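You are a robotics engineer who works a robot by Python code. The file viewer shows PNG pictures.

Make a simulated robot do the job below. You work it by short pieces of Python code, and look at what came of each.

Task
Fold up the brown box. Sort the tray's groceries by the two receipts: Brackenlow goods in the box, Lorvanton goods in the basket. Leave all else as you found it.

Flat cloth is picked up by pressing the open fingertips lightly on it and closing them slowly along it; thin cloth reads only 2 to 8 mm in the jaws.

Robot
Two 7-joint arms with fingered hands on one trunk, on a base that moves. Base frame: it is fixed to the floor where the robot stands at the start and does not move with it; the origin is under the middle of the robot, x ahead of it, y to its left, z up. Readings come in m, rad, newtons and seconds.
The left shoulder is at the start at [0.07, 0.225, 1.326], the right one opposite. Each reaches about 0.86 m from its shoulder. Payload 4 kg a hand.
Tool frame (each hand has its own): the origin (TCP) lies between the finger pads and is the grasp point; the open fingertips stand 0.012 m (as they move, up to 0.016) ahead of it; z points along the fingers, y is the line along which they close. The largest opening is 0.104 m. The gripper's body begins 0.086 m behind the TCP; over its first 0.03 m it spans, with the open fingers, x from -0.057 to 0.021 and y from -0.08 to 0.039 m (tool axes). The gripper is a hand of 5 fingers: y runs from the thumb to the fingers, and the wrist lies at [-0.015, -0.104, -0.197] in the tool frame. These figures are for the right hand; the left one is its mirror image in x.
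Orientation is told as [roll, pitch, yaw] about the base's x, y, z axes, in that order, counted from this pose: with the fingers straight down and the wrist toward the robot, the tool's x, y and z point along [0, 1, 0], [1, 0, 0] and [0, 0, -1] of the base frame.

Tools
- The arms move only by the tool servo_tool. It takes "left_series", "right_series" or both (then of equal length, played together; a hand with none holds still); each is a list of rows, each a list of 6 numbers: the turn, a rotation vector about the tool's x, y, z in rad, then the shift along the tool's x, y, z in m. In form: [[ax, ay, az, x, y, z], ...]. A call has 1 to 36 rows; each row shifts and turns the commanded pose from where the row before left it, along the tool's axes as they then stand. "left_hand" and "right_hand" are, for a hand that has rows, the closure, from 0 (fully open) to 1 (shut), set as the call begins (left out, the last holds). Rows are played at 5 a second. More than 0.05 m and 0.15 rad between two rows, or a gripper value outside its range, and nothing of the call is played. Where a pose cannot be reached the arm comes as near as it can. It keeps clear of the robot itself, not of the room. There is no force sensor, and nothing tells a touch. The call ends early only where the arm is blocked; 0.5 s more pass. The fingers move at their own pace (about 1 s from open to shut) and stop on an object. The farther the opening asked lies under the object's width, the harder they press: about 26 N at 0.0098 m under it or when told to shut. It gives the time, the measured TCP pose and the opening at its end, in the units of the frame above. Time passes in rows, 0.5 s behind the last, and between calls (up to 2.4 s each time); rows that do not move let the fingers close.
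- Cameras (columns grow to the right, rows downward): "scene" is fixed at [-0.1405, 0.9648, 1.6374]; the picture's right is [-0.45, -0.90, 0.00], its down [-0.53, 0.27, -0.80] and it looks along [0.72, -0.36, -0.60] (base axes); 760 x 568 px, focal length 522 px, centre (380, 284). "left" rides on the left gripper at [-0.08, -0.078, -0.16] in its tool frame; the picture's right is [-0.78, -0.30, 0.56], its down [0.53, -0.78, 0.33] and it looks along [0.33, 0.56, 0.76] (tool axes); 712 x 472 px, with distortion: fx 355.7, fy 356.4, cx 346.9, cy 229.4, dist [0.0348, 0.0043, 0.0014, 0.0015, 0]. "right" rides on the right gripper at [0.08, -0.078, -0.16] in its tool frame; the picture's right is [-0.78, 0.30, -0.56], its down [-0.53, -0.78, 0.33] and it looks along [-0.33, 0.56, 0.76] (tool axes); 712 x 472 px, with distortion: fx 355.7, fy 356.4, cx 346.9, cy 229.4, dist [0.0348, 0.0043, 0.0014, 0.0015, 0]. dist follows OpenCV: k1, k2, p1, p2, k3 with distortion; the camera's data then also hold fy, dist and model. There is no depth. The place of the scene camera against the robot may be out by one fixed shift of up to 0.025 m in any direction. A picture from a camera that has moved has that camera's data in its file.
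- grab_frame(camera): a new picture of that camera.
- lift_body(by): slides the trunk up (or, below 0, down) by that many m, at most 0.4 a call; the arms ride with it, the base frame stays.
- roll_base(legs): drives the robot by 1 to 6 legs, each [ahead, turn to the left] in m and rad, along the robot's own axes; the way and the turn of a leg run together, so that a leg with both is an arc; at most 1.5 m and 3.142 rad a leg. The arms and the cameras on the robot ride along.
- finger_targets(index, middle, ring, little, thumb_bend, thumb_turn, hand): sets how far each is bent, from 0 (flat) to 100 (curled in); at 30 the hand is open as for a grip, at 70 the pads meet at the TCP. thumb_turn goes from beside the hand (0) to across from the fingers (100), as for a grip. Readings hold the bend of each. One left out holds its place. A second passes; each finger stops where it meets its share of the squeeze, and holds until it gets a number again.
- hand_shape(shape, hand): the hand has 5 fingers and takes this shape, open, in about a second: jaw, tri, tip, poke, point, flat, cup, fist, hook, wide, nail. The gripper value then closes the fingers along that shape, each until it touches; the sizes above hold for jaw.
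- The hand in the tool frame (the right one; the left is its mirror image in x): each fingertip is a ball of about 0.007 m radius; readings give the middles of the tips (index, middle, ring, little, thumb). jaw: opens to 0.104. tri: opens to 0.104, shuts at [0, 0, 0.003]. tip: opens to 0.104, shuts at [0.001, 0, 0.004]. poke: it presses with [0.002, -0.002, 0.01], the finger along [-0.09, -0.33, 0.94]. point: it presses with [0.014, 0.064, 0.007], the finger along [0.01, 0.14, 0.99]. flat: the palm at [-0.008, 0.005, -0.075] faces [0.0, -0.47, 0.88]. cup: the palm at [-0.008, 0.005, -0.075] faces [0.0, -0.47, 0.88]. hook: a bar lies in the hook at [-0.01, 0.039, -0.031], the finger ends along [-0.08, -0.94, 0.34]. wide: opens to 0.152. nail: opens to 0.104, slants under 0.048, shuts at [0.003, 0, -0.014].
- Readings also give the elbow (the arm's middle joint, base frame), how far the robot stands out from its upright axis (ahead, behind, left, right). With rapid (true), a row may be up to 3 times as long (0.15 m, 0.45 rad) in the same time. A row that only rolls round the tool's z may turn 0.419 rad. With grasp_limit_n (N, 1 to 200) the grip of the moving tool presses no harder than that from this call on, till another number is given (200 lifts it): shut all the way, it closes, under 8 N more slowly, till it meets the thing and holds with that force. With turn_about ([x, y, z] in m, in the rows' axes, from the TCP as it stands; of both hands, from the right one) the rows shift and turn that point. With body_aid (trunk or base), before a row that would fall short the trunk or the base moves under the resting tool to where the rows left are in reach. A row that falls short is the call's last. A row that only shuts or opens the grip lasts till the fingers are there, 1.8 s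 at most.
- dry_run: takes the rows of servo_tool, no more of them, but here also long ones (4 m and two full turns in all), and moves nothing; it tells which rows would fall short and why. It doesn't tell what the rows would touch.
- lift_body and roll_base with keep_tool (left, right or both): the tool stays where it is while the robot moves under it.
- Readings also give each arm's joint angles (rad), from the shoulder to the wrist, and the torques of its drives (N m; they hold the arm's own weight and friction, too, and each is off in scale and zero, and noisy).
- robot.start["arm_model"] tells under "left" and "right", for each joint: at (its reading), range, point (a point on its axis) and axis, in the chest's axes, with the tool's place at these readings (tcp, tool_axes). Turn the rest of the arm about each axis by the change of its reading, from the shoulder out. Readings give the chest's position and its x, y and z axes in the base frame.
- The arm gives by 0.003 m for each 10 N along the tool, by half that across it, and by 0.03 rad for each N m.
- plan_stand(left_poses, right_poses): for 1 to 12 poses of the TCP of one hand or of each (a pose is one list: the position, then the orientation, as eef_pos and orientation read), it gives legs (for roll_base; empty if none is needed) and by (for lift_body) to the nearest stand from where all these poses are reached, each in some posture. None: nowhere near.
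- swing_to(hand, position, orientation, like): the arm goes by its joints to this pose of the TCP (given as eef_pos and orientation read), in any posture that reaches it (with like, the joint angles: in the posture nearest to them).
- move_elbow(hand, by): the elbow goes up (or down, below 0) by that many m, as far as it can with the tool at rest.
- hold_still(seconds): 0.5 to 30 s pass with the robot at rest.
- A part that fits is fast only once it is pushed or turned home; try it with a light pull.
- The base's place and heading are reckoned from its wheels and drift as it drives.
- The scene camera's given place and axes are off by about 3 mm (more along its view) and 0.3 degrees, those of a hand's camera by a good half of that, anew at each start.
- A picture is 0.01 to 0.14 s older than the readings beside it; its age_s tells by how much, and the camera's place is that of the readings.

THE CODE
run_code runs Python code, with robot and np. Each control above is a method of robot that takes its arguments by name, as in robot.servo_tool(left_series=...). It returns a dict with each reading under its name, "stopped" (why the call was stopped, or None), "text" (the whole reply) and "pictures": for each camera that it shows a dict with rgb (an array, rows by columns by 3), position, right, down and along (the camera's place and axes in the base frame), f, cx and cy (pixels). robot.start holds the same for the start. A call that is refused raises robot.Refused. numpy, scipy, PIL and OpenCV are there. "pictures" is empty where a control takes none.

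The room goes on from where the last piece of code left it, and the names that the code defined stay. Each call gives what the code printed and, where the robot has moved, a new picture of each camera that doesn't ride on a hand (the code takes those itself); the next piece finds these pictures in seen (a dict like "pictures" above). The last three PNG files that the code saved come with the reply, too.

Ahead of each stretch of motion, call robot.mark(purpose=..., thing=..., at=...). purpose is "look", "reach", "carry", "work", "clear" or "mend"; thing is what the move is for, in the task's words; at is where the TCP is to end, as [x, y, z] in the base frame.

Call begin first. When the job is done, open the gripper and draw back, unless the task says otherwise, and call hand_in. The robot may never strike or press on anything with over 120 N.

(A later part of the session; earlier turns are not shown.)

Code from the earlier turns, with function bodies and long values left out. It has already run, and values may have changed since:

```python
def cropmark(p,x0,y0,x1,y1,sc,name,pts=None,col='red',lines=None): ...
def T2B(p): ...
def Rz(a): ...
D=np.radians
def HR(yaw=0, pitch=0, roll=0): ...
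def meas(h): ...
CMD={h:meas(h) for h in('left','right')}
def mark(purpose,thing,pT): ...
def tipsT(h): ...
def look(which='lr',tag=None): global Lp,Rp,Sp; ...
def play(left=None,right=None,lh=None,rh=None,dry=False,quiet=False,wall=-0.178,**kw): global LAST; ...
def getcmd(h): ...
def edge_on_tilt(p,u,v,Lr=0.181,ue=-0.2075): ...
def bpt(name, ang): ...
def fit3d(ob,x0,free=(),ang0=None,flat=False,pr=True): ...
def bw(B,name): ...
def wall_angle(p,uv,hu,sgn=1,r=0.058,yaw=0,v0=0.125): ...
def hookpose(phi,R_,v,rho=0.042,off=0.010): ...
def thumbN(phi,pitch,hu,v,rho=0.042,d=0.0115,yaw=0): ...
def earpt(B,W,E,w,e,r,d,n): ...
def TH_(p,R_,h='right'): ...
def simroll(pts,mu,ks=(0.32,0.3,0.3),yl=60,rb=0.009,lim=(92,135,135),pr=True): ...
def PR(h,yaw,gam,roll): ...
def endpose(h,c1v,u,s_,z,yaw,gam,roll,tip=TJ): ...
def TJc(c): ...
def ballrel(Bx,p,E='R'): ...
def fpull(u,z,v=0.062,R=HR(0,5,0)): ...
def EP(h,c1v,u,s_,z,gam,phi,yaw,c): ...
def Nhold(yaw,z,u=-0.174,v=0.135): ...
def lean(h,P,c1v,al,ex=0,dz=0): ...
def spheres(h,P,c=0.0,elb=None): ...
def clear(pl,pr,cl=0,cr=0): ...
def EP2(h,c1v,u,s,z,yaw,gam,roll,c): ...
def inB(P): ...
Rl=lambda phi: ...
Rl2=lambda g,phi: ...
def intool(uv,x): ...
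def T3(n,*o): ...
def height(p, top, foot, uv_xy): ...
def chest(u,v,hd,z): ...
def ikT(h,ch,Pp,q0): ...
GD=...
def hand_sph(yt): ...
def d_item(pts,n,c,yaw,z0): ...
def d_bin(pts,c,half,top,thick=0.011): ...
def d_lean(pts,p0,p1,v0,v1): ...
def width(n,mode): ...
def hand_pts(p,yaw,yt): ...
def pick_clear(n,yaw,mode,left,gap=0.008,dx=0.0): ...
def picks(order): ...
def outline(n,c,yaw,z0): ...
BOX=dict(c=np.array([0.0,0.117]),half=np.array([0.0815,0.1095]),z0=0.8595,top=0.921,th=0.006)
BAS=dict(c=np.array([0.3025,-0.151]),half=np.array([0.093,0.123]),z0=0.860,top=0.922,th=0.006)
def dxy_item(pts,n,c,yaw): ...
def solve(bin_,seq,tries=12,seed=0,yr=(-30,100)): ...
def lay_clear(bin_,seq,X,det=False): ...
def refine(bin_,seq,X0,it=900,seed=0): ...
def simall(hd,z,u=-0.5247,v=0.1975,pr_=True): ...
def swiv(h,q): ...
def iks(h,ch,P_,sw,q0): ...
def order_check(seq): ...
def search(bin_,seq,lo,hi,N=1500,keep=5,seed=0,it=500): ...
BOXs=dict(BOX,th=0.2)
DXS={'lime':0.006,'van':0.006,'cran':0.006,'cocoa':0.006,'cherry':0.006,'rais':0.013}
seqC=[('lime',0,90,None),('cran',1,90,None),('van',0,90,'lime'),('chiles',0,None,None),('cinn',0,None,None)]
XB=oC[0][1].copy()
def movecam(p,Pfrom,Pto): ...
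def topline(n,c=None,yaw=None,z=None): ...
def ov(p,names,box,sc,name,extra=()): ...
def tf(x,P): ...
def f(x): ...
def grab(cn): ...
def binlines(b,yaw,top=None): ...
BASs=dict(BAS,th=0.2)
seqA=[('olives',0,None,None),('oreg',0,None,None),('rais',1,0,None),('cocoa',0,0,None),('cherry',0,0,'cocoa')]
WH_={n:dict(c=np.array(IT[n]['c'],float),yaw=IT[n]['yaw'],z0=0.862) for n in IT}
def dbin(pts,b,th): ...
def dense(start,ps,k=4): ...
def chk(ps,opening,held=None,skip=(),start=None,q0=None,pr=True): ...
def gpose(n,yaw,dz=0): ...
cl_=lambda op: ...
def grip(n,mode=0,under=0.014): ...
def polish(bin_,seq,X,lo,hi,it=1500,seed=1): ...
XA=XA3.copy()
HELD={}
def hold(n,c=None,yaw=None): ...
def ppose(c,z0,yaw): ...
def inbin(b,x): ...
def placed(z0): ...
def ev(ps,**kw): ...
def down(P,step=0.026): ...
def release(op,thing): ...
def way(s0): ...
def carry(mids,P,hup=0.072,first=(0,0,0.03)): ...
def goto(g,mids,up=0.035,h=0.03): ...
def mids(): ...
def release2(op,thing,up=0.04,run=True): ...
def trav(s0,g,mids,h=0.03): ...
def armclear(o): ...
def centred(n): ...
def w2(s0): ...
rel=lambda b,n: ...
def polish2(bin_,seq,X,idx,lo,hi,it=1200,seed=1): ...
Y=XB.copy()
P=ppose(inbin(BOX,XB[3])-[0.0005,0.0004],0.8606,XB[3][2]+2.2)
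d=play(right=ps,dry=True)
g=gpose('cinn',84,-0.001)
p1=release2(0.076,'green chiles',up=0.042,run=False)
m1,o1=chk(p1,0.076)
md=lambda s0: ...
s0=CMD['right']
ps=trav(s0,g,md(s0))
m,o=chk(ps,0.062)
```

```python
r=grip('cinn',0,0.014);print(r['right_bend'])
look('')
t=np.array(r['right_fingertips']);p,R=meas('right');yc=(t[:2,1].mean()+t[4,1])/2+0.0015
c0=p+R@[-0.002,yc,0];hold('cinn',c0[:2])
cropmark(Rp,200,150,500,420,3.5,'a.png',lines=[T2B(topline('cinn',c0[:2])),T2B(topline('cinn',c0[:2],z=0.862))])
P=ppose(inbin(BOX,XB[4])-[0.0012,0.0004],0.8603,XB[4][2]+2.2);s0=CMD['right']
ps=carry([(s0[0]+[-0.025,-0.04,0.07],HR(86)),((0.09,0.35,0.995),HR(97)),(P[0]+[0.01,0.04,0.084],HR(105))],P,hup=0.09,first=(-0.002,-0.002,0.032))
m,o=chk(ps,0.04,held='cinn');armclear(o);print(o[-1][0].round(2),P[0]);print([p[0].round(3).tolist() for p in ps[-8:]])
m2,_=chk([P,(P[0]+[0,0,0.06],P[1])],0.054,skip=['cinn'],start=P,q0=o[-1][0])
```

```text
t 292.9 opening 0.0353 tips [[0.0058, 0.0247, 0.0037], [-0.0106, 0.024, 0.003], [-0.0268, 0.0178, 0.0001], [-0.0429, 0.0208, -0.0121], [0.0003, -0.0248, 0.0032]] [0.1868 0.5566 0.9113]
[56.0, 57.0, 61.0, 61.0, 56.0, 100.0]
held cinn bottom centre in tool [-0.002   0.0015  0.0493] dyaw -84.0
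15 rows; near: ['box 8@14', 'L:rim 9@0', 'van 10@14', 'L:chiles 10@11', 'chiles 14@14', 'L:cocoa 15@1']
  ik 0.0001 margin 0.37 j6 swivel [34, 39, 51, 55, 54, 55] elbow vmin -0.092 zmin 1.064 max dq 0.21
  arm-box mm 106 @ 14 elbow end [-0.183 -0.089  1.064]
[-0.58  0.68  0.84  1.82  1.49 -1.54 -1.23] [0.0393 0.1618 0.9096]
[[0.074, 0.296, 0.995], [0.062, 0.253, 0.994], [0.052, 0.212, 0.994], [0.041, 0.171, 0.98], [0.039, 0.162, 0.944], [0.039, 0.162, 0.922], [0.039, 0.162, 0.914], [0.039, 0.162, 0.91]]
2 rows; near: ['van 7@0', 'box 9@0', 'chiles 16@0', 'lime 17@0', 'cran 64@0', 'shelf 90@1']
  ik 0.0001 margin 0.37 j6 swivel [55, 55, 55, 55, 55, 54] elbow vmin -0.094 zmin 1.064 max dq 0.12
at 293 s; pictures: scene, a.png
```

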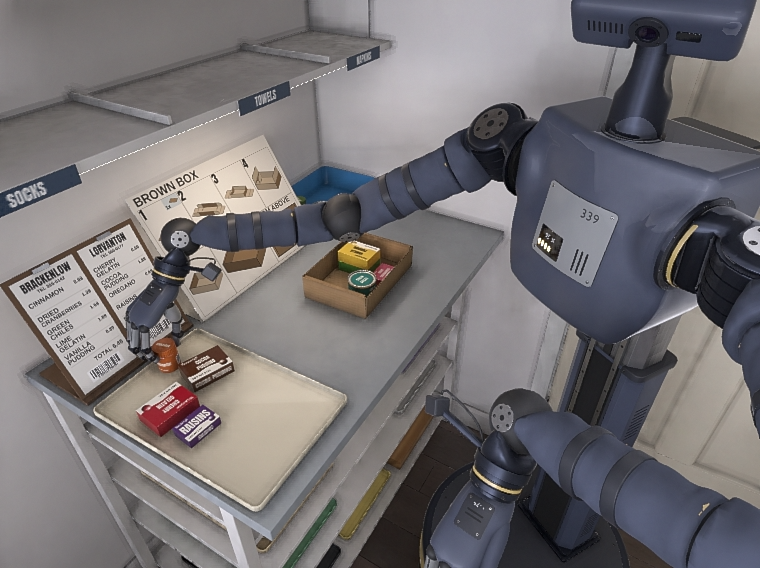

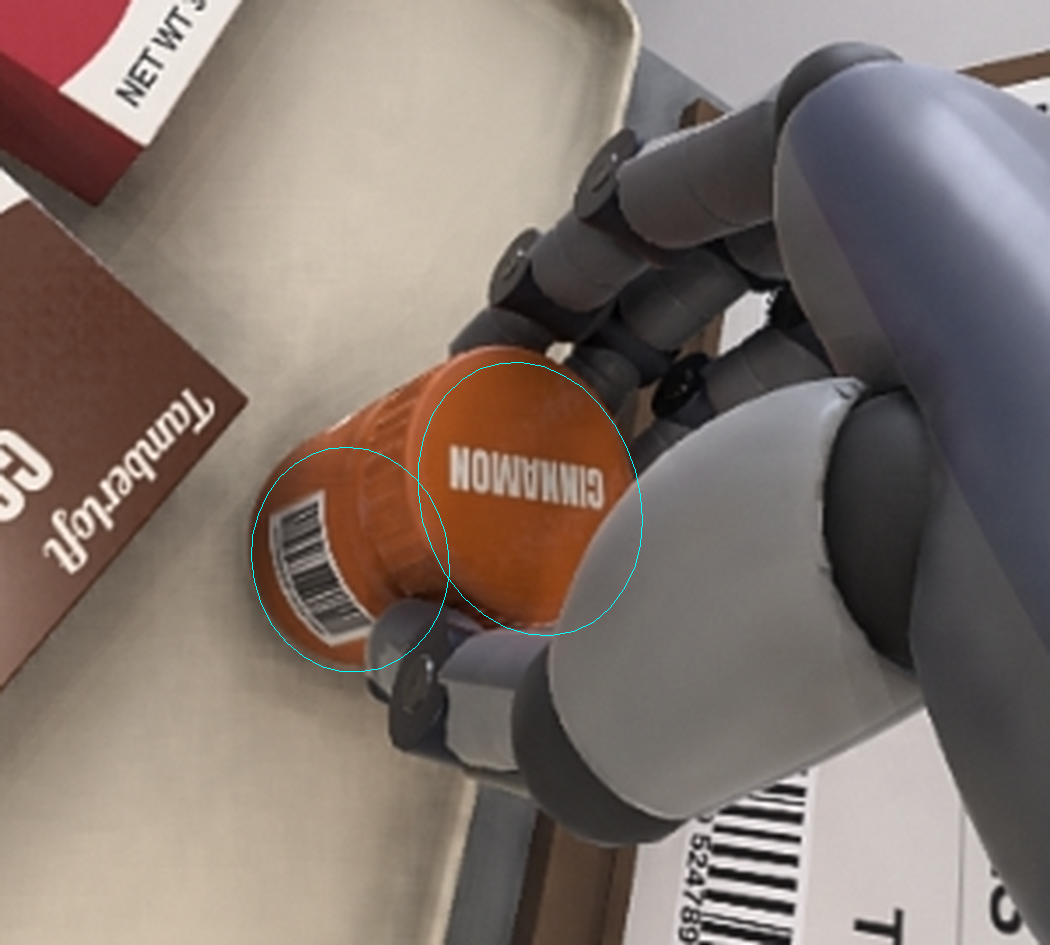

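```python
mark('carry','cinnamon',P[0])
r=play(right=ps)
look('r')
```

```text
t 296.2 stopped None
left T [-0.4657  0.6743  0.9398] rpyT [ 0.1  0.1 82.7] open 0.0388 jaw elbow [-0.763  0.693  1.235]
   q [1.407, 0.876, -1.939, 2.278, 0.555, -1.538, 2.025] tau [12.27, 1.32, 7.29, 2.51, -0.67, -0.48, 0.1]
right T [0.0397 0.1628 0.9114] rpyT [  0.   -0.1 106. ] open 0.0333 jaw elbow [-0.188 -0.082  1.053]
   q [-0.539, 0.651, 0.848, 1.82, 1.464, -1.588, -1.225] tau [0.15, 11.33, 5.53, 4.87, 0.7, 0.31, -0.04]
base [-0.5268  0.1991] 57.73 chest z 1.28
  err left [ 1.3 -0.5  0.7] [-0.2  0.  -0.1]
  err right [0.4 1.  1.8] [ 0.1  0.  -0.2]
at 296 s; pictures: scene, r.png
```

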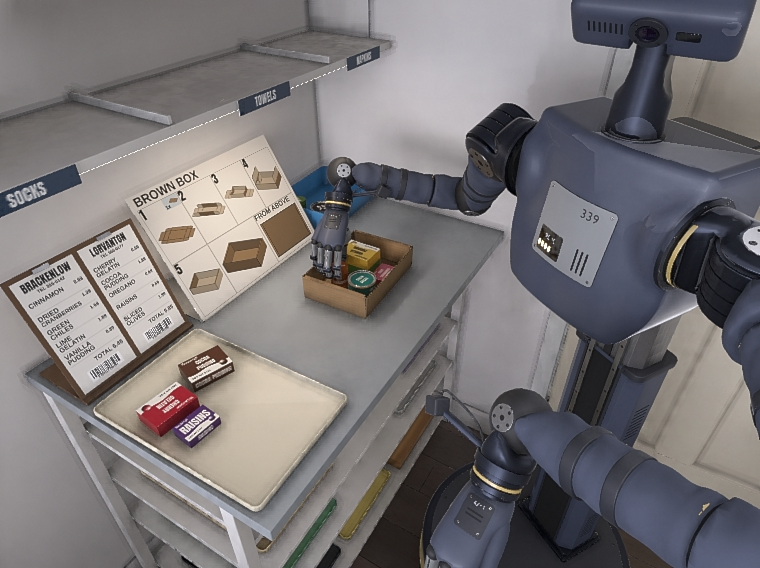

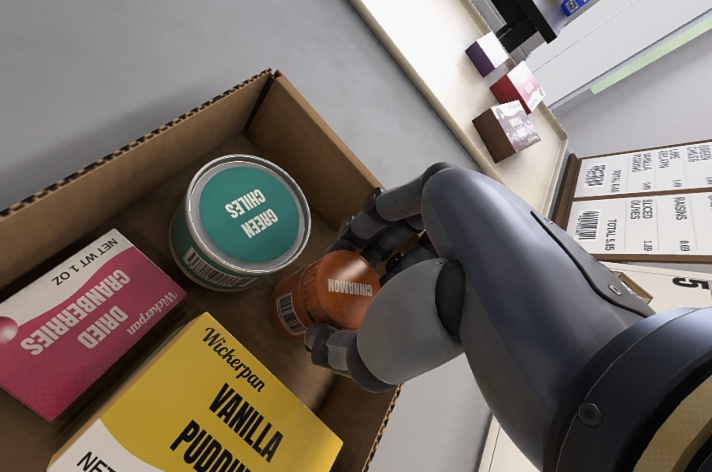

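```python
placed(0.862)
DXS['rais']=0.0135
g=gpose('rais',82.5,-0.0003);g=(g[0]+[-0.001,-0.001,0],g[1])
p1=release2(0.054,'cinnamon',up=0.036,run=False);m1,o1=chk(p1,0.054)
md=lambda s0:[(s0[0]+[0.0,0.035,0.02],HR(104)),((0.025,0.42,0.96),HR(92)),(g[0]+[0,-0.035,0.058],HR(84))]
m,o=chk(trav(p1[-1],g,md(p1[-1])),0.081,start=p1[-1],q0=o1[-1][0]);assert m1>0.003 and m>0.0
release2(0.054,'cinnamon',up=0.036)
s0=CMD['right'];ps=trav(s0,g,md(s0))
mark('reach','raisins',g[0])
r=play(right=ps,rh=cl_(0.081))
look('')
cropmark(Rp,150,100,600,472,2.6,'a.png',lines=[T2B(topline(n,WH_[n]['c'])) for n in('cherry','rais','cocoa')],pts=[T2B(t) for t in tipsT('right')])
cropmark(Sp,120,340,260,470,7,'b.png')
```

```text
placed cinn [0.0412 0.1648 0.8621] 22.0
6 rows; near: ['cinn 5@0', 'van 7@0', 'box 9@0', 'chiles 16@0', 'lime 17@0', 'cran 64@0']
  ik 0.0000 margin 0.37 j6 swivel [52, 52, 52, 52, 52, 51] elbow vmin -0.085 zmin 1.055 max dq 0.04
15 rows; near: ['cherry 3@14', 'rais 7@13', 'rim 10@14', 'box 15@0', 'van 23@0', 'cinn 28@0']
  ik 0.0001 margin 0.38 j6 swivel [51, 50, 48, 38, 30, 30] elbow vmin -0.080 zmin 1.041 max dq 0.17
released, opening 0.0539
t 302.1 stopped None
left T [-0.466   0.6746  0.9397] rpyT [ 0.1  0.1 82.7] open 0.0388 jaw elbow [-0.763  0.693  1.235]
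   q [1.407, 0.876, -1.939, 2.276, 0.555, -1.538, 2.026] tau [12.11, 1.78, 7.45, 2.22, -0.65, -0.39, 0.09]
right T [0.0105 0.6451 0.8774] rpyT [ 0.1  0.1 82.4] open 0.0809 jaw elbow [-0.108  0.254  1.04 ]
   q [0.651, 0.326, -0.368, 1.201, 0.634, -1.114, -0.251] tau [16.92, 3.49, 3.7, 6.89, 0.22, 0.8, -0.06]
base [-0.5267  0.1992] 57.73 chest z 1.2803
  err left [ 1.1 -0.1  0.6] [-0.2  0.  -0.1]
  err right [1.1 0.7 0.7] [-0.1  0.1 -0.1]
at 302 s; pictures: scene, a.png, b.png
```

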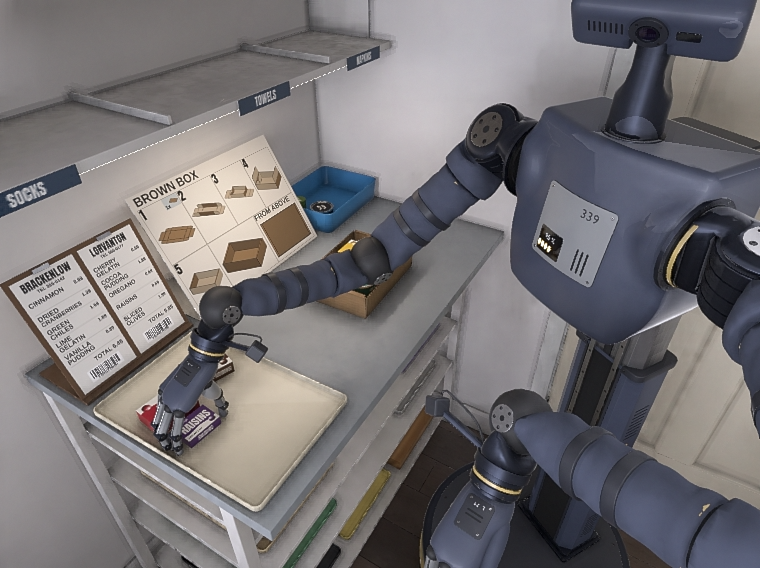

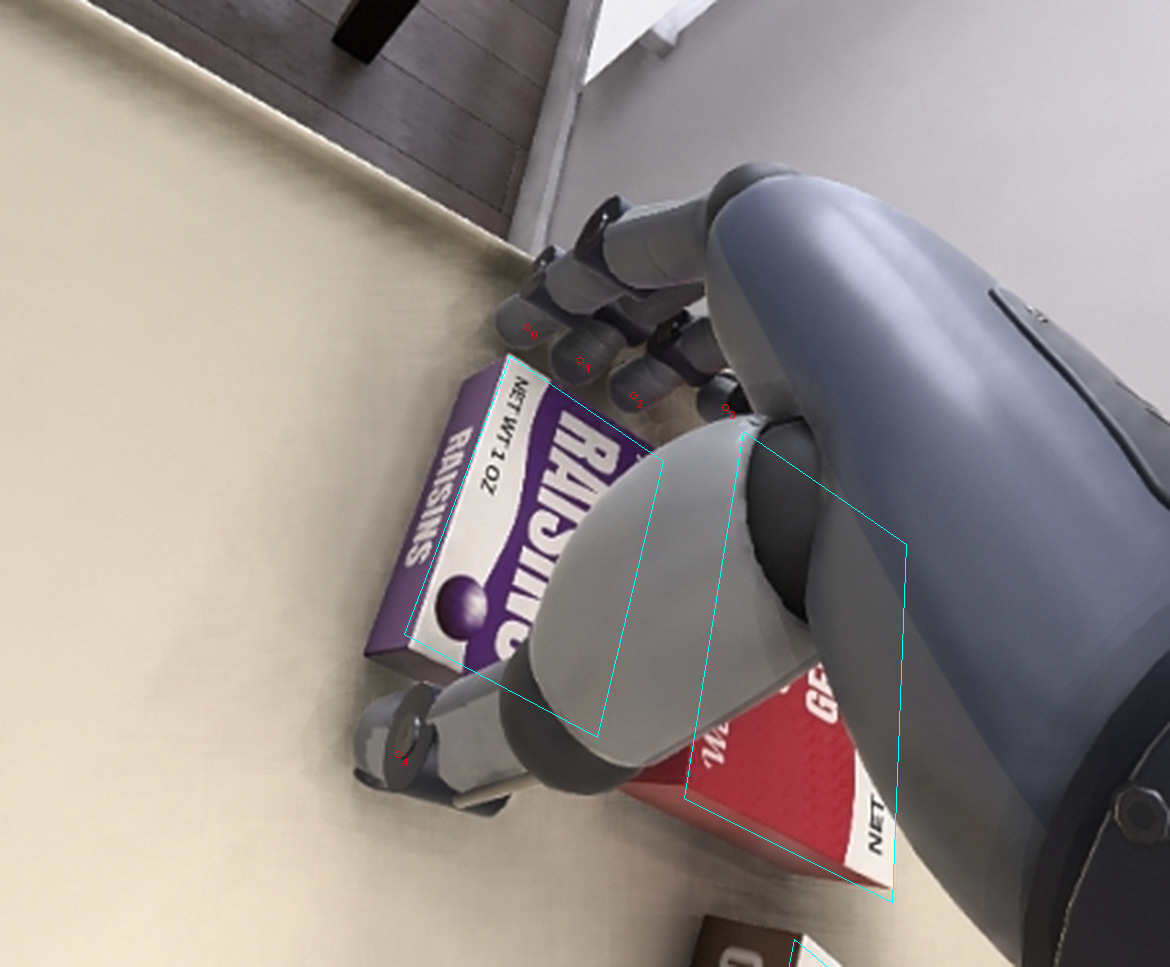

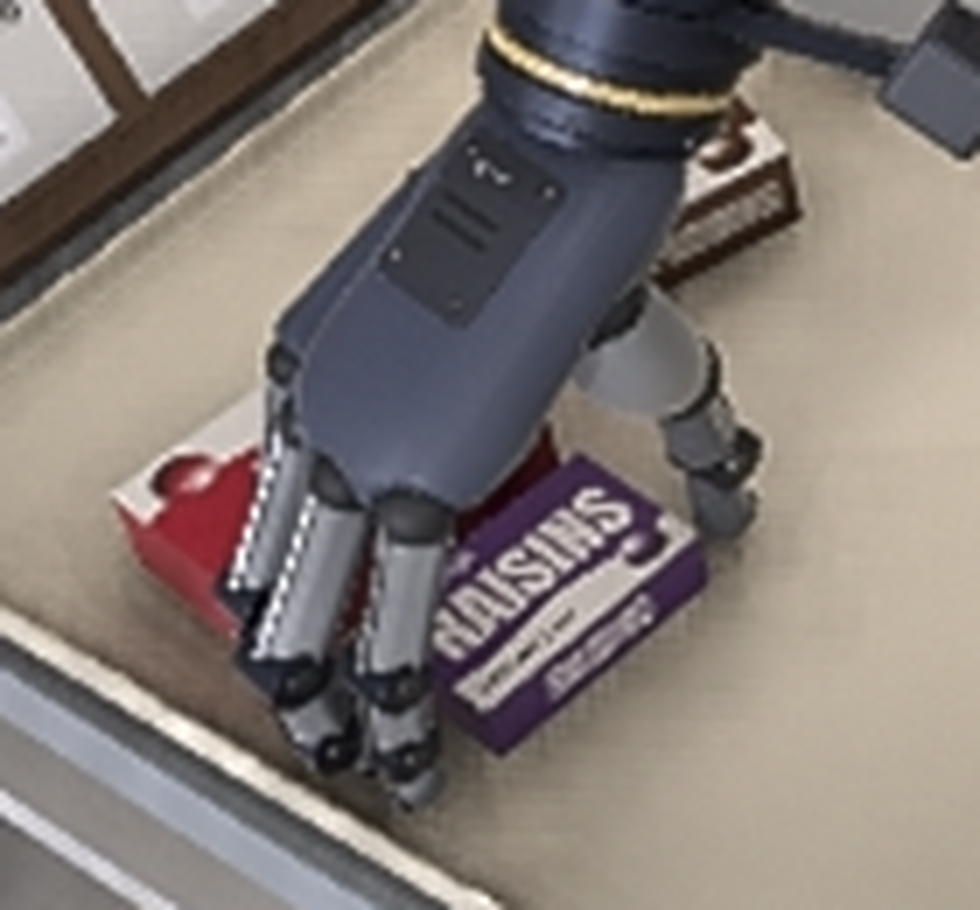

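```python
WH_['cherry']['c']=WH_['cherry']['c']+[0,0.0012];WH_['cocoa']['c']=WH_['cocoa']['c']+[0.001,0]
r=grip('rais',1,0.009);print(r['right_bend'])
look('')
WH_['rais']['c']=WH_['rais']['c']+[0.0007,0]
hold('rais',centred('rais'))
cropmark(Rp,200,150,500,420,3.5,'a.png',lines=[T2B(topline('rais',centred('rais')))])
XA[0,:2]=rel(BAS,'olives');XA[1,:2]=rel(BAS,'oreg');print(XA[:2])
GD['cocoa']=GD['cherry']=0.008
XA5=polish2(BASs,seqA,XA,[2,3,4],[0,0,0],[0,0,0])
print([(round(float(v)*1000,1),a,b_) for v,a,b_ in lay_clear(BASs,seqA,XA5,True) if a in('rais','cocoa','cherry')][:16])
```

```text
t 303.4 opening 0.0605 tips [[0.0063, 0.0381, 0.0038], [-0.0099, 0.038, 0.0043], [-0.0279, 0.0387, 0.0009], [-0.0411, 0.0351, -0.0121], [0.001, -0.0375, 0.0028]] [0.0112 0.6452 0.8778]
[46.0, 46.0, 46.0, 51.0, 47.0, 99.0]
held rais bottom centre in tool [-0.0134  0.0011  0.0158] dyaw -89.8
[[ -0.0353   0.0756 -33.5688]
 [  0.0362   0.0902 -16.699 ]]
[('rais', [-0.016, 0.011, 0.0]), ('cocoa', [-0.02, -0.063, 0.0]), ('cherry', [0.017, -0.017, 0.0])]
     [(8.2, 'rais', 'olives'), (9.0, 'cherry', 'rais'), (9.0, 'cocoa', 'rais'), (9.0, 'cherry', 'room'), (9.0, 'cocoa', 'room'), (12.5, 'cocoa', 'reach'), (12.7, 'cocoa', 'hand-wall')]
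[(8.2, 'rais', 'olives'), (9.0, 'cherry', 'rais'), (9.0, 'cocoa', 'rais'), (9.0, 'cherry', 'room'), (9.0, 'cocoa', 'room'), (12.5, 'cocoa', 'reach'), (12.7, 'cocoa', 'hand-wall'), (15.3, 'rais', 'hand-olives'), (15.4, 'cherry', 'hand-wall'), (16.1, 'rais', 'hand-wall'), (18.0, 'cherry', 'item-wall'), (18.0, 'cocoa', 'item-wall'), (20.7, 'cherry', 'reach'), (29.2, 'rais', 'hand-oreg'), (32.0, 'cocoa', 'hand-rais'), (38.4, 'rais', 'oreg')]
at 303 s; pictures: scene, a.png
```

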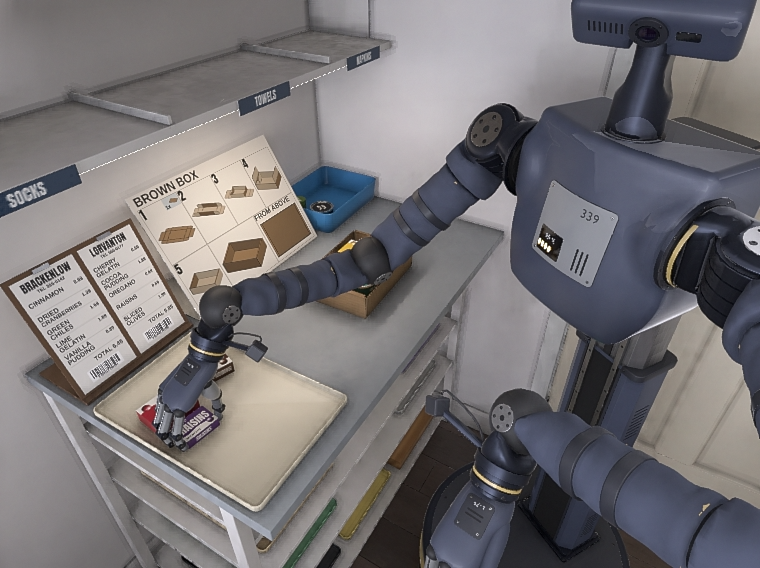

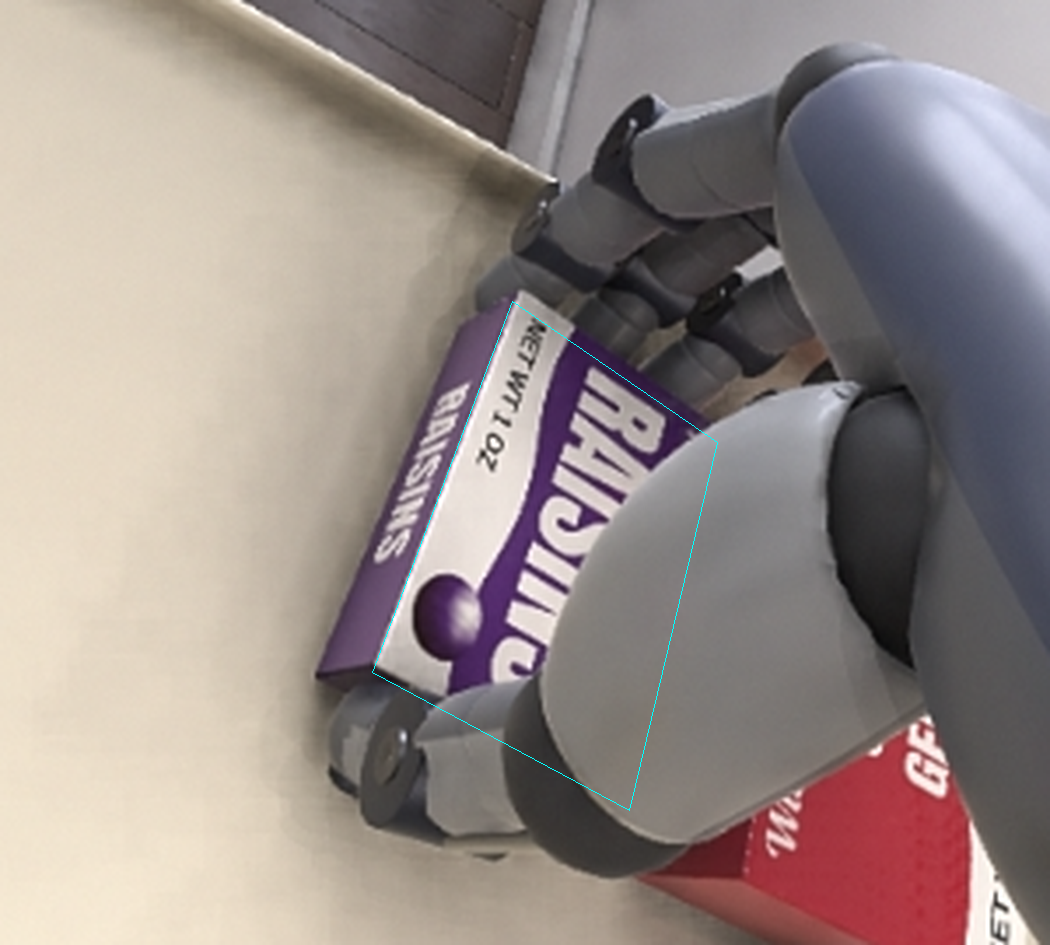

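```python
XA=XA5.copy();XA[2,:2]=[-0.012,0.011]
P=ppose(inbin(BAS,XA[2])-[0.0008,0.0005],0.8612,1.0);s0=CMD['right']
ps=carry([(s0[0]+[0.005,-0.045,0.066],HR(77)),((0.09,0.30,0.972),HR(42)),((0.19,0.0,0.972),HR(10)),(P[0]+[-0.018,0.018,0.085],HR(2))],P,hup=0.085,first=(-0.003,0,0.03))
m,o=chk(ps,0.062,held='rais');armclear(o);print(o[-1][0].round(2),P[0]);print([p[0].round(3).tolist() for p in ps[-8:]])
m2,_=chk([P,(P[0]+[0,0,0.06],P[1])],0.079,skip=['rais'],start=P,q0=o[-1][0])
```

```text
25 rows; near: ['cherry 7@0', 'L:olives 8@21', 'olives 14@24', 'L:cherry 17@0', 'basket 20@23', 'rim 20@0']
  ik 0.0001 margin 0.40 j4 swivel [29, 35, 45, 45, 42, 42] elbow vmin -0.093 zmin 1.028 max dq 0.19
  arm-box mm 53 @ 4 elbow end [-0.126 -0.07   1.085]
[-0.41  0.83  1.17  0.95  0.85 -0.96 -0.27] [ 0.2792 -0.1274  0.877 ]
[[0.202, -0.023, 0.972], [0.226, -0.062, 0.97], [0.25, -0.096, 0.965], [0.273, -0.121, 0.949], [0.279, -0.127, 0.909], [0.279, -0.127, 0.889], [0.279, -0.127, 0.881], [0.279, -0.127, 0.877]]
2 rows; near: ['olives 15@0', 'basket 18@0', 'oreg 30@0', 'back 61@0', 'card 86@0', 'shelf 99@1']
  ik 0.0001 margin 0.65 j1 swivel [42, 42, 42, 42, 42, 43] elbow vmin -0.085 zmin 1.085 max dq 0.13
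at 303 s; pictures: none, as the robot has not moved
```

```python
ps=carry([(s0[0]+[0.005,-0.045,0.066],HR(77)),((0.09,0.30,0.972),HR(42)),((0.185,0.0,0.972),HR(10)),(P[0]+[-0.014,0.006,0.088],HR(1.5))],P,hup=0.10,first=(-0.003,0,0.03))
m,o=chk(ps,0.062,held='rais');print([p[0].round(3).tolist() for p in ps[-7:]]);assert m>0.005
mark('carry','raisins',P[0])
r=play(right=ps)
look('')
g_=(255*(Rp['rgb']/255.)**0.7).astype(np.uint8)
cropmark(dict(Rp,rgb=g_),0,0,712,472,1.7,'a.png',lines=[T2B(l) for l in binlines(BAS,1.0)])
```

```text
25 rows; near: ['cherry 7@0', 'L:olives 9@21', 'olives 14@24', 'L:cherry 17@0', 'basket 20@23', 'rim 20@0']
  ik 0.0001 margin 0.40 j4 swivel [29, 35, 45, 45, 42, 42] elbow vmin -0.096 zmin 1.028 max dq 0.19
[[0.227, -0.077, 0.97], [0.252, -0.11, 0.967], [0.276, -0.126, 0.952], [0.279, -0.127, 0.909], [0.279, -0.127, 0.889], [0.279, -0.127, 0.881], [0.279, -0.127, 0.877]]
t 309.0 stopped None
left T [-0.4657  0.6743  0.9399] rpyT [ 0.1  0.1 82.7] open 0.0388 jaw elbow [-0.763  0.693  1.235]
   q [1.407, 0.876, -1.939, 2.278, 0.555, -1.538, 2.025] tau [12.12, 0.97, 7.31, 2.56, -0.68, -0.51, 0.06]
right T [ 0.2804 -0.1276  0.8785] rpyT [0.  0.3 1.1] open 0.0596 jaw elbow [-0.122 -0.058  1.078]
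   q [-0.367, 0.822, 1.206, 0.948, 0.798, -0.995, -0.302] tau [-0.88, 19.17, 3.98, 6.68, 0.17, 0.74, 0.01]
base [-0.5268  0.1991] 57.73 chest z 1.2799
  err left [ 1.3 -0.5  0.8] [-0.2  0.  -0.1]
  err right [ 1.2 -0.2  1.5] [-0.   0.3  0.1]
at 309 s; pictures: scene, a.png
```

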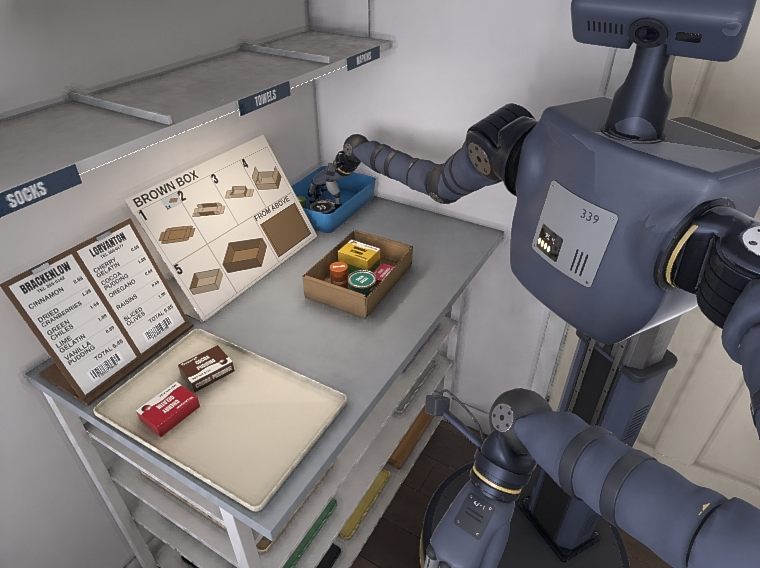

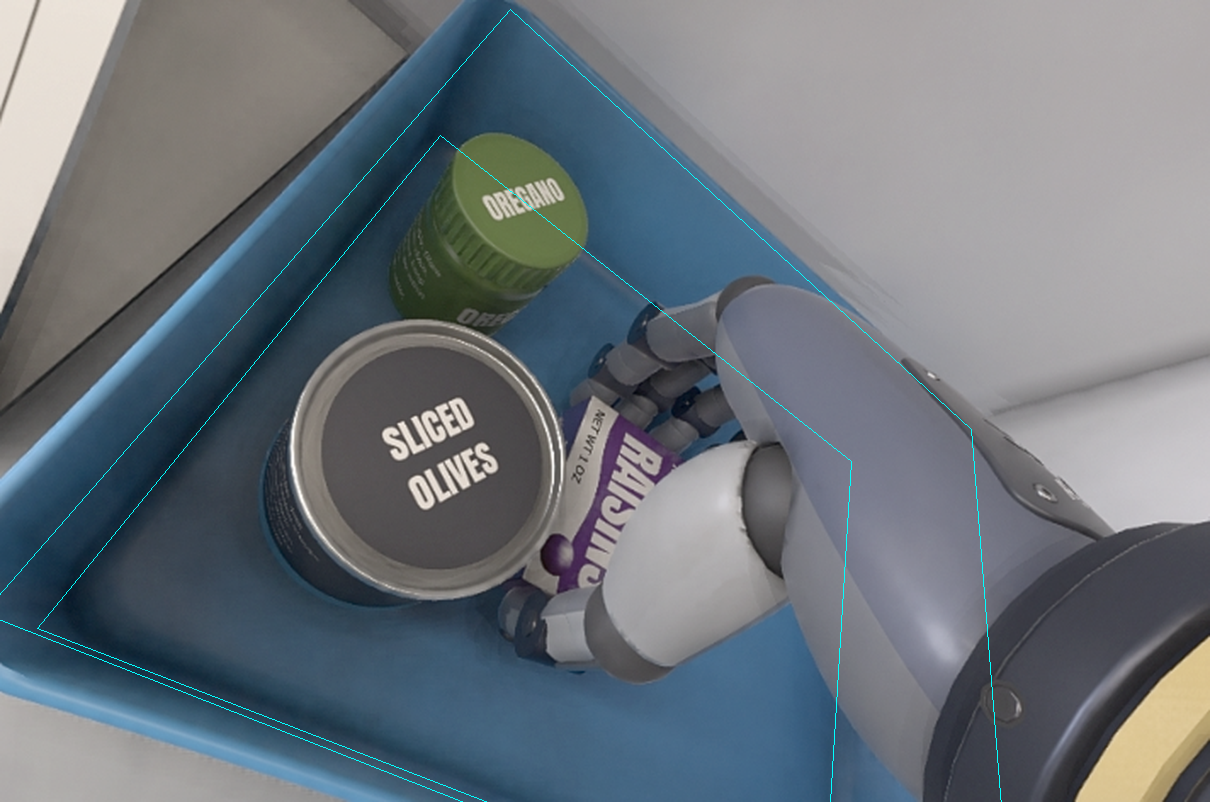

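```python
placed(0.863)
def release(op,thing):
    s0=CMD['right'];e=max(meas('right')[0][2]-s0[0][2]-0.0015,0)
    ps=[(s0[0]+[0,0,e+d],s0[1]) for d in(0,0,0.001)]
    mark('clear',thing,ps[-1][0]);r=play(right=ps,rh=cl_(op),quiet=True);print('released, opening',r['right_opening'])
g=gpose('cocoa',-17.4,-0.001);g=(g[0]+[-0.001,-0.0005,0],g[1])
def md(): s0=CMD['right'];return [(s0[0]+[-0.012,0.012,0.078],HR(1)),((0.175,0.01,0.968),HR(-2)),((0.115,0.30,0.958),HR(-8)),(g[0]+[0,-0.04,0.052],HR(-16))]
m,o=chk(goto(g,md(),up=0.04),0.080);armclear(o);print(o[-1][0].round(2));assert m>0.004 and max(x[1] for x in o)<0.002
release(0.080,'raisins')
ps=goto(g,md(),up=0.04)
mark('reach','cocoa pudding',g[0])
r=play(right=ps)
look('')
cropmark(Rp,150,100,600,472,2.6,'a.png',lines=[T2B(topline(n,WH_[n]['c'])) for n in('cherry','cocoa')],pts=[T2B(t) for t in tipsT('right')])
```

```text
placed rais [ 0.2817 -0.1409  0.8627] -88.7
22 rows; near: ['rais 5@0', 'cocoa 8@19', 'olives 17@1', 'basket 17@0', 'box 27@11', 'oreg 29@1']
  ik 0.0001 margin 0.14 j6 swivel [38, 39, 36, 30, 21, 17] elbow vmin -0.082 zmin 1.000 max dq 0.21
  arm-box mm 36 @ 14 elbow end [-0.134  0.282  1.036]
[ 0.66  0.19 -0.22  1.14 -0.35 -1.64  1.33]
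released, opening 0.0816
t 315.5 stopped None
left T [-0.466   0.6748  0.9396] rpyT [ 0.1  0.1 82.7] open 0.0388 jaw elbow [-0.763  0.693  1.235]
   q [1.405, 0.876, -1.939, 2.276, 0.553, -1.538, 2.026] tau [12.04, 2.12, 7.45, 1.97, -0.66, -0.44, 0.09]
right T [0.1117 0.5408 0.8802] rpyT [  0.1  -0.1 -17.3] open 0.082 jaw elbow [-0.137  0.284  1.035]
   q [0.661, 0.18, -0.188, 1.14, -0.375, -1.63, 1.316] tau [15.9, 2.37, 1.37, 7.01, -0.84, 0.19, 0.03]
base [-0.5268  0.1991] 57.73 chest z 1.2789
  err left [1.  0.  0.5] [-0.2  0.  -0.1]
  err right [1.6 1.  0.2] [ 0.1 -0.1  0.1]
at 316 s; pictures: scene, a.png
```

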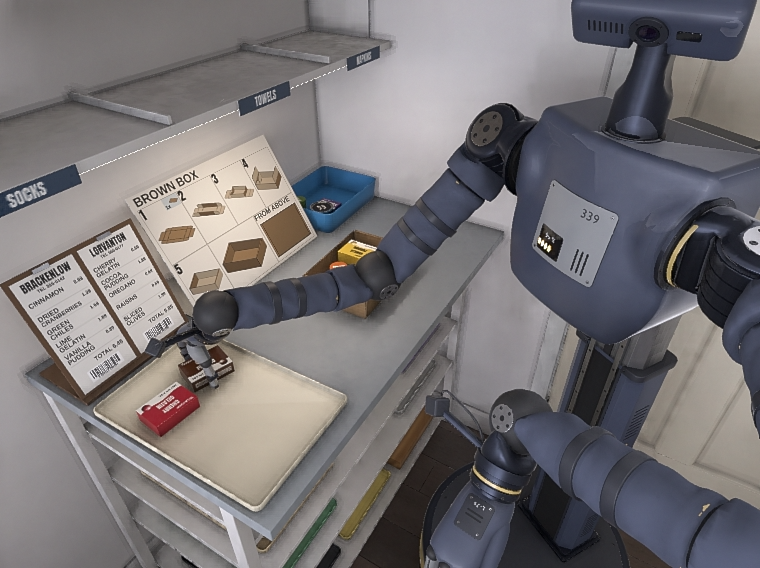

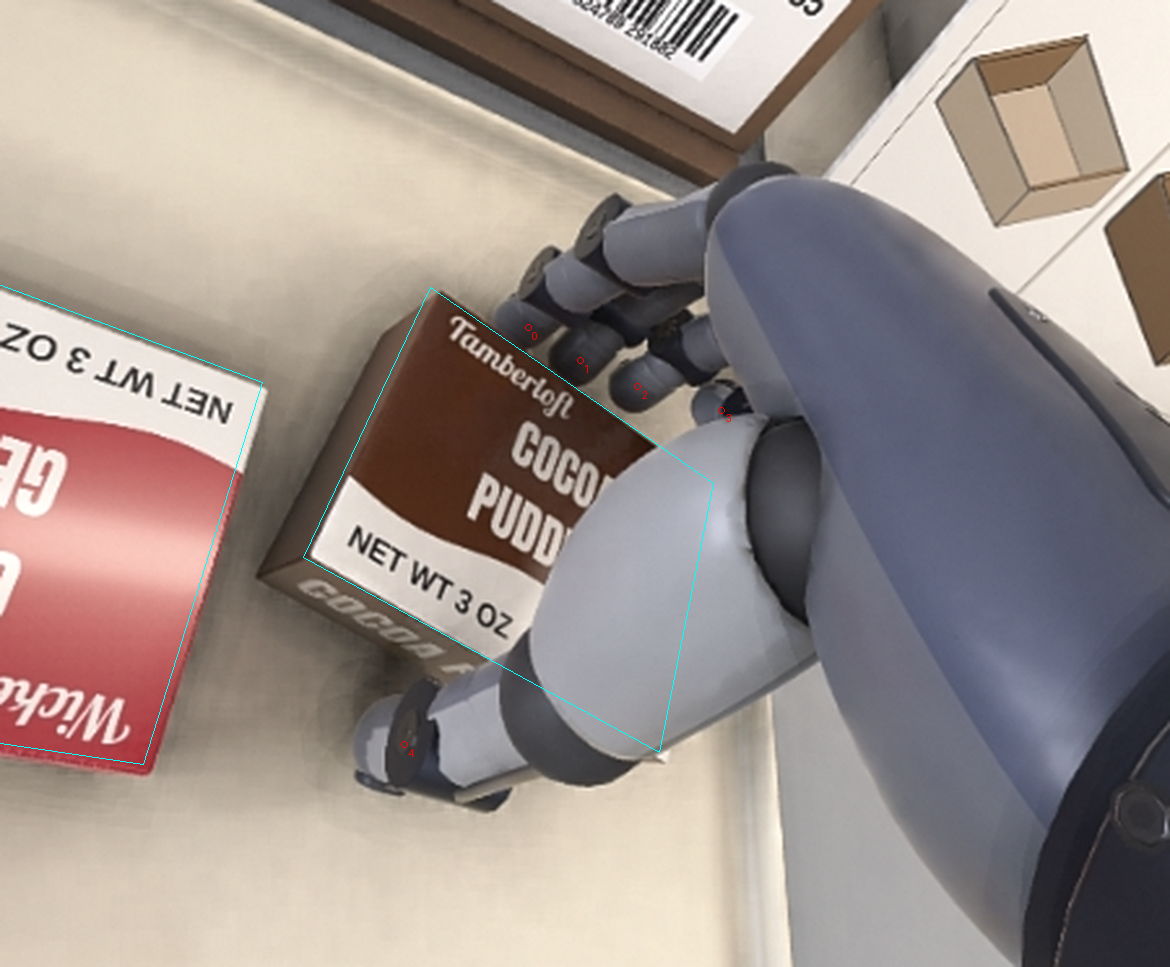

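```python
WH_['cocoa']['c']=WH_['cocoa']['c']+[0,-0.001];WH_['cherry']['c']=WH_['cherry']['c']+[0,-0.001]
r=grip('cocoa',0,0.016);print(r['right_bend'])
look('')
hold('cocoa',centred('cocoa'))
cropmark(Rp,200,150,500,420,3.5,'a.png',lines=[T2B(topline('cocoa',centred('cocoa')))])
P=ppose(inbin(BAS,XA[3])-[0.001,0.0],0.861,1.0);s0=CMD['right']
ps=carry([(s0[0]+[0.003,-0.045,0.066],HR(-14)),((0.125,0.28,0.972),HR(-5)),((0.185,0.0,0.972),HR(1)),(P[0]+[-0.014,0.014,0.086],HR(1))],P,hup=0.10,first=(0,-0.002,0.03))
m,o=chk(ps,0.058,held='cocoa');armclear(o);print(o[-1][0].round(2),P[0]);print([p[0].round(3).tolist() for p in ps[-8:]])
m2,_=chk([P,(P[0]+[0,0,0.06],P[1])],0.08,skip=['cocoa'],start=P,q0=o[-1][0])
d=play(right=ps,dry=True)
```

```text
t 316.8 opening 0.0555 tips [[0.0059, 0.0345, 0.0043], [-0.0103, 0.0323, 0.0033], [-0.0263, 0.0322, 0.0004], [-0.0432, 0.031, -0.0127], [0.0016, -0.0377, 0.0032]] [0.1119 0.5405 0.8813]
[49.0, 50.0, 51.0, 53.0, 48.0, 99.0]
held cocoa bottom centre in tool [-0.0075 -0.0013  0.0193] dyaw -0.1
23 rows; near: ['L:rais 8@20', 'basket 14@22', 'L:cherry 17@0', 'L:basket 18@19', 'room 22@19', 'L:rim 27@0']
  ik 0.0001 margin 0.14 j6 swivel [15, 24, 34, 39, 38, 35] elbow vmin -0.097 zmin 1.002 max dq 0.26
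  arm-box mm 36 @ 4 elbow end [-0.097 -0.072  1.12 ]
[-0.41  0.96  1.36  0.58  0.95 -0.94 -0.63] [ 0.2749 -0.2068  0.8803]
[[0.215, -0.096, 0.971], [0.232, -0.139, 0.97], [0.25, -0.176, 0.968], [0.271, -0.203, 0.956], [0.275, -0.207, 0.914], [0.275, -0.207, 0.892], [0.275, -0.207, 0.884], [0.275, -0.207, 0.88]]
2 rows; near: ['basket 12@0', 'room 22@0', 'rais 30@0', 'back 65@0', 'olives 90@0', 'shelf 96@1']
  ik 0.0001 margin 0.54 j4 swivel [35, 35, 35, 35, 35, 37] elbow vmin -0.088 zmin 1.120 max dq 0.19
every row is in reach
right fingertips at the last pose, as now bent (base frame): [[1.236, 0.415, 0.879], [1.245, 0.4, 0.879], [1.253, 0.386, 0.883], [1.261, 0.372, 0.896], [1.179, 0.372, 0.88]]
at 317 s; pictures: scene, a.png
```

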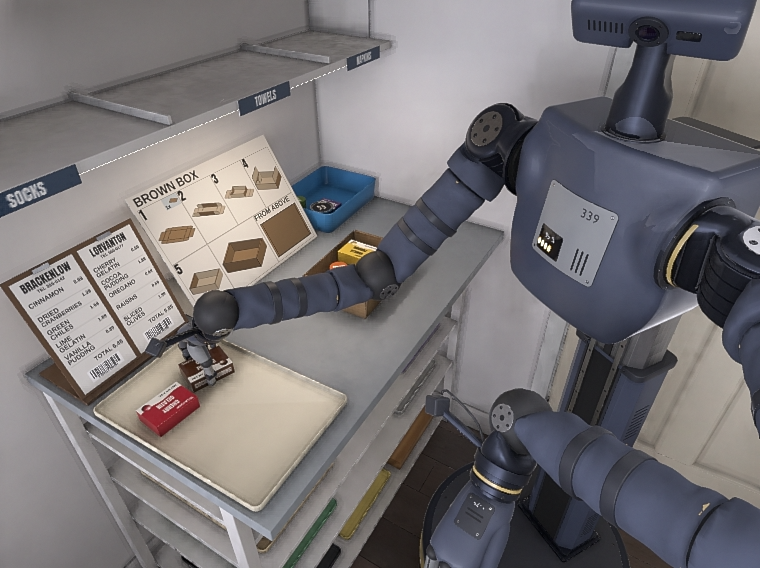

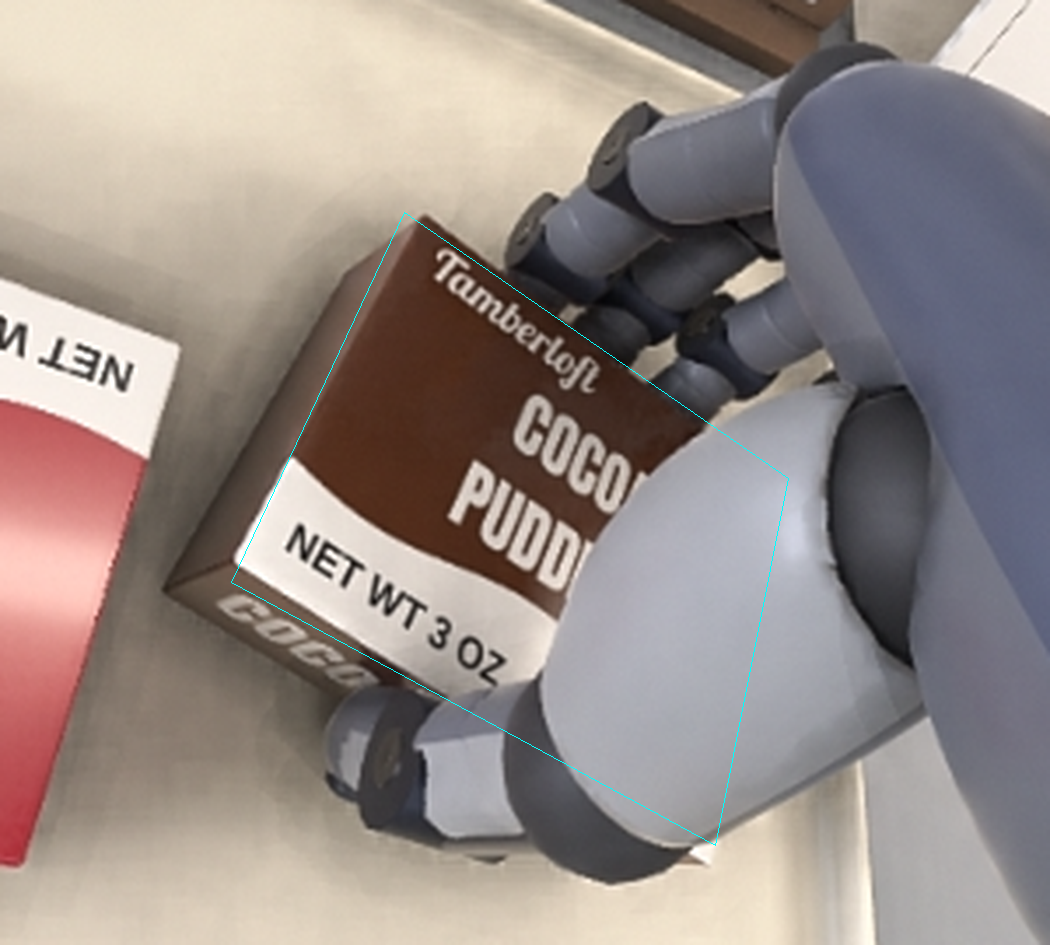

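```python
HELD['dyaw']-=1.5
P=ppose(inbin(BAS,XA[3])-[0.001,0.001],0.8605,2.0)
ps=carry([(s0[0]+[0.003,-0.045,0.066],HR(-14)),((0.125,0.28,0.972),HR(-5)),((0.185,0.0,0.972),HR(1)),(P[0]+[-0.014,0.014,0.086],HR(2))],P,hup=0.10,first=(0,-0.002,0.03))
m,o=chk(ps,0.058,held='cocoa');assert m>0.005 and max(x[1] for x in o)<0.002
mark('carry','cocoa pudding',P[0])
r=play(right=ps)
look('')
g_=(255*(Rp['rgb']/255.)**0.7).astype(np.uint8)
cropmark(dict(Rp,rgb=g_),0,0,712,472,1.7,'a.png',lines=[T2B(l) for l in binlines(BAS,1.0)])
```

```text
23 rows; near: ['L:rais 8@20', 'basket 14@22', 'L:basket 17@19', 'L:cherry 17@0', 'room 20@22', 'L:rim 27@0']
  ik 0.0001 margin 0.14 j6 swivel [15, 24, 34, 39, 38, 35] elbow vmin -0.097 zmin 1.002 max dq 0.27
t 321.9 stopped None
left T [-0.4657  0.6742  0.9399] rpyT [ 0.1  0.1 82.7] open 0.0388 jaw elbow [-0.763  0.693  1.235]
   q [1.405, 0.874, -1.941, 2.274, 0.552, -1.536, 2.026] tau [12.09, 0.76, 7.28, 2.42, -0.66, -0.5, 0.12]
right T [ 0.2738 -0.2078  0.8812] rpyT [-0.3 -0.1  1.8] open 0.054 jaw elbow [-0.088 -0.069  1.122]
   q [-0.384, 0.965, 1.395, 0.569, 0.906, -0.949, -0.663] tau [-1.72, 21.28, 2.96, 6.99, 0.53, 0.79, -0.02]
base [-0.5269  0.1992] 57.73 chest z 1.2787
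  err left [ 1.4 -0.5  0.8] [-0.2  0.  -0.1]
  err right [-1.   0.1  1.4] [-0.3 -0.1 -0.2]
at 322 s; pictures: scene, a.png
```

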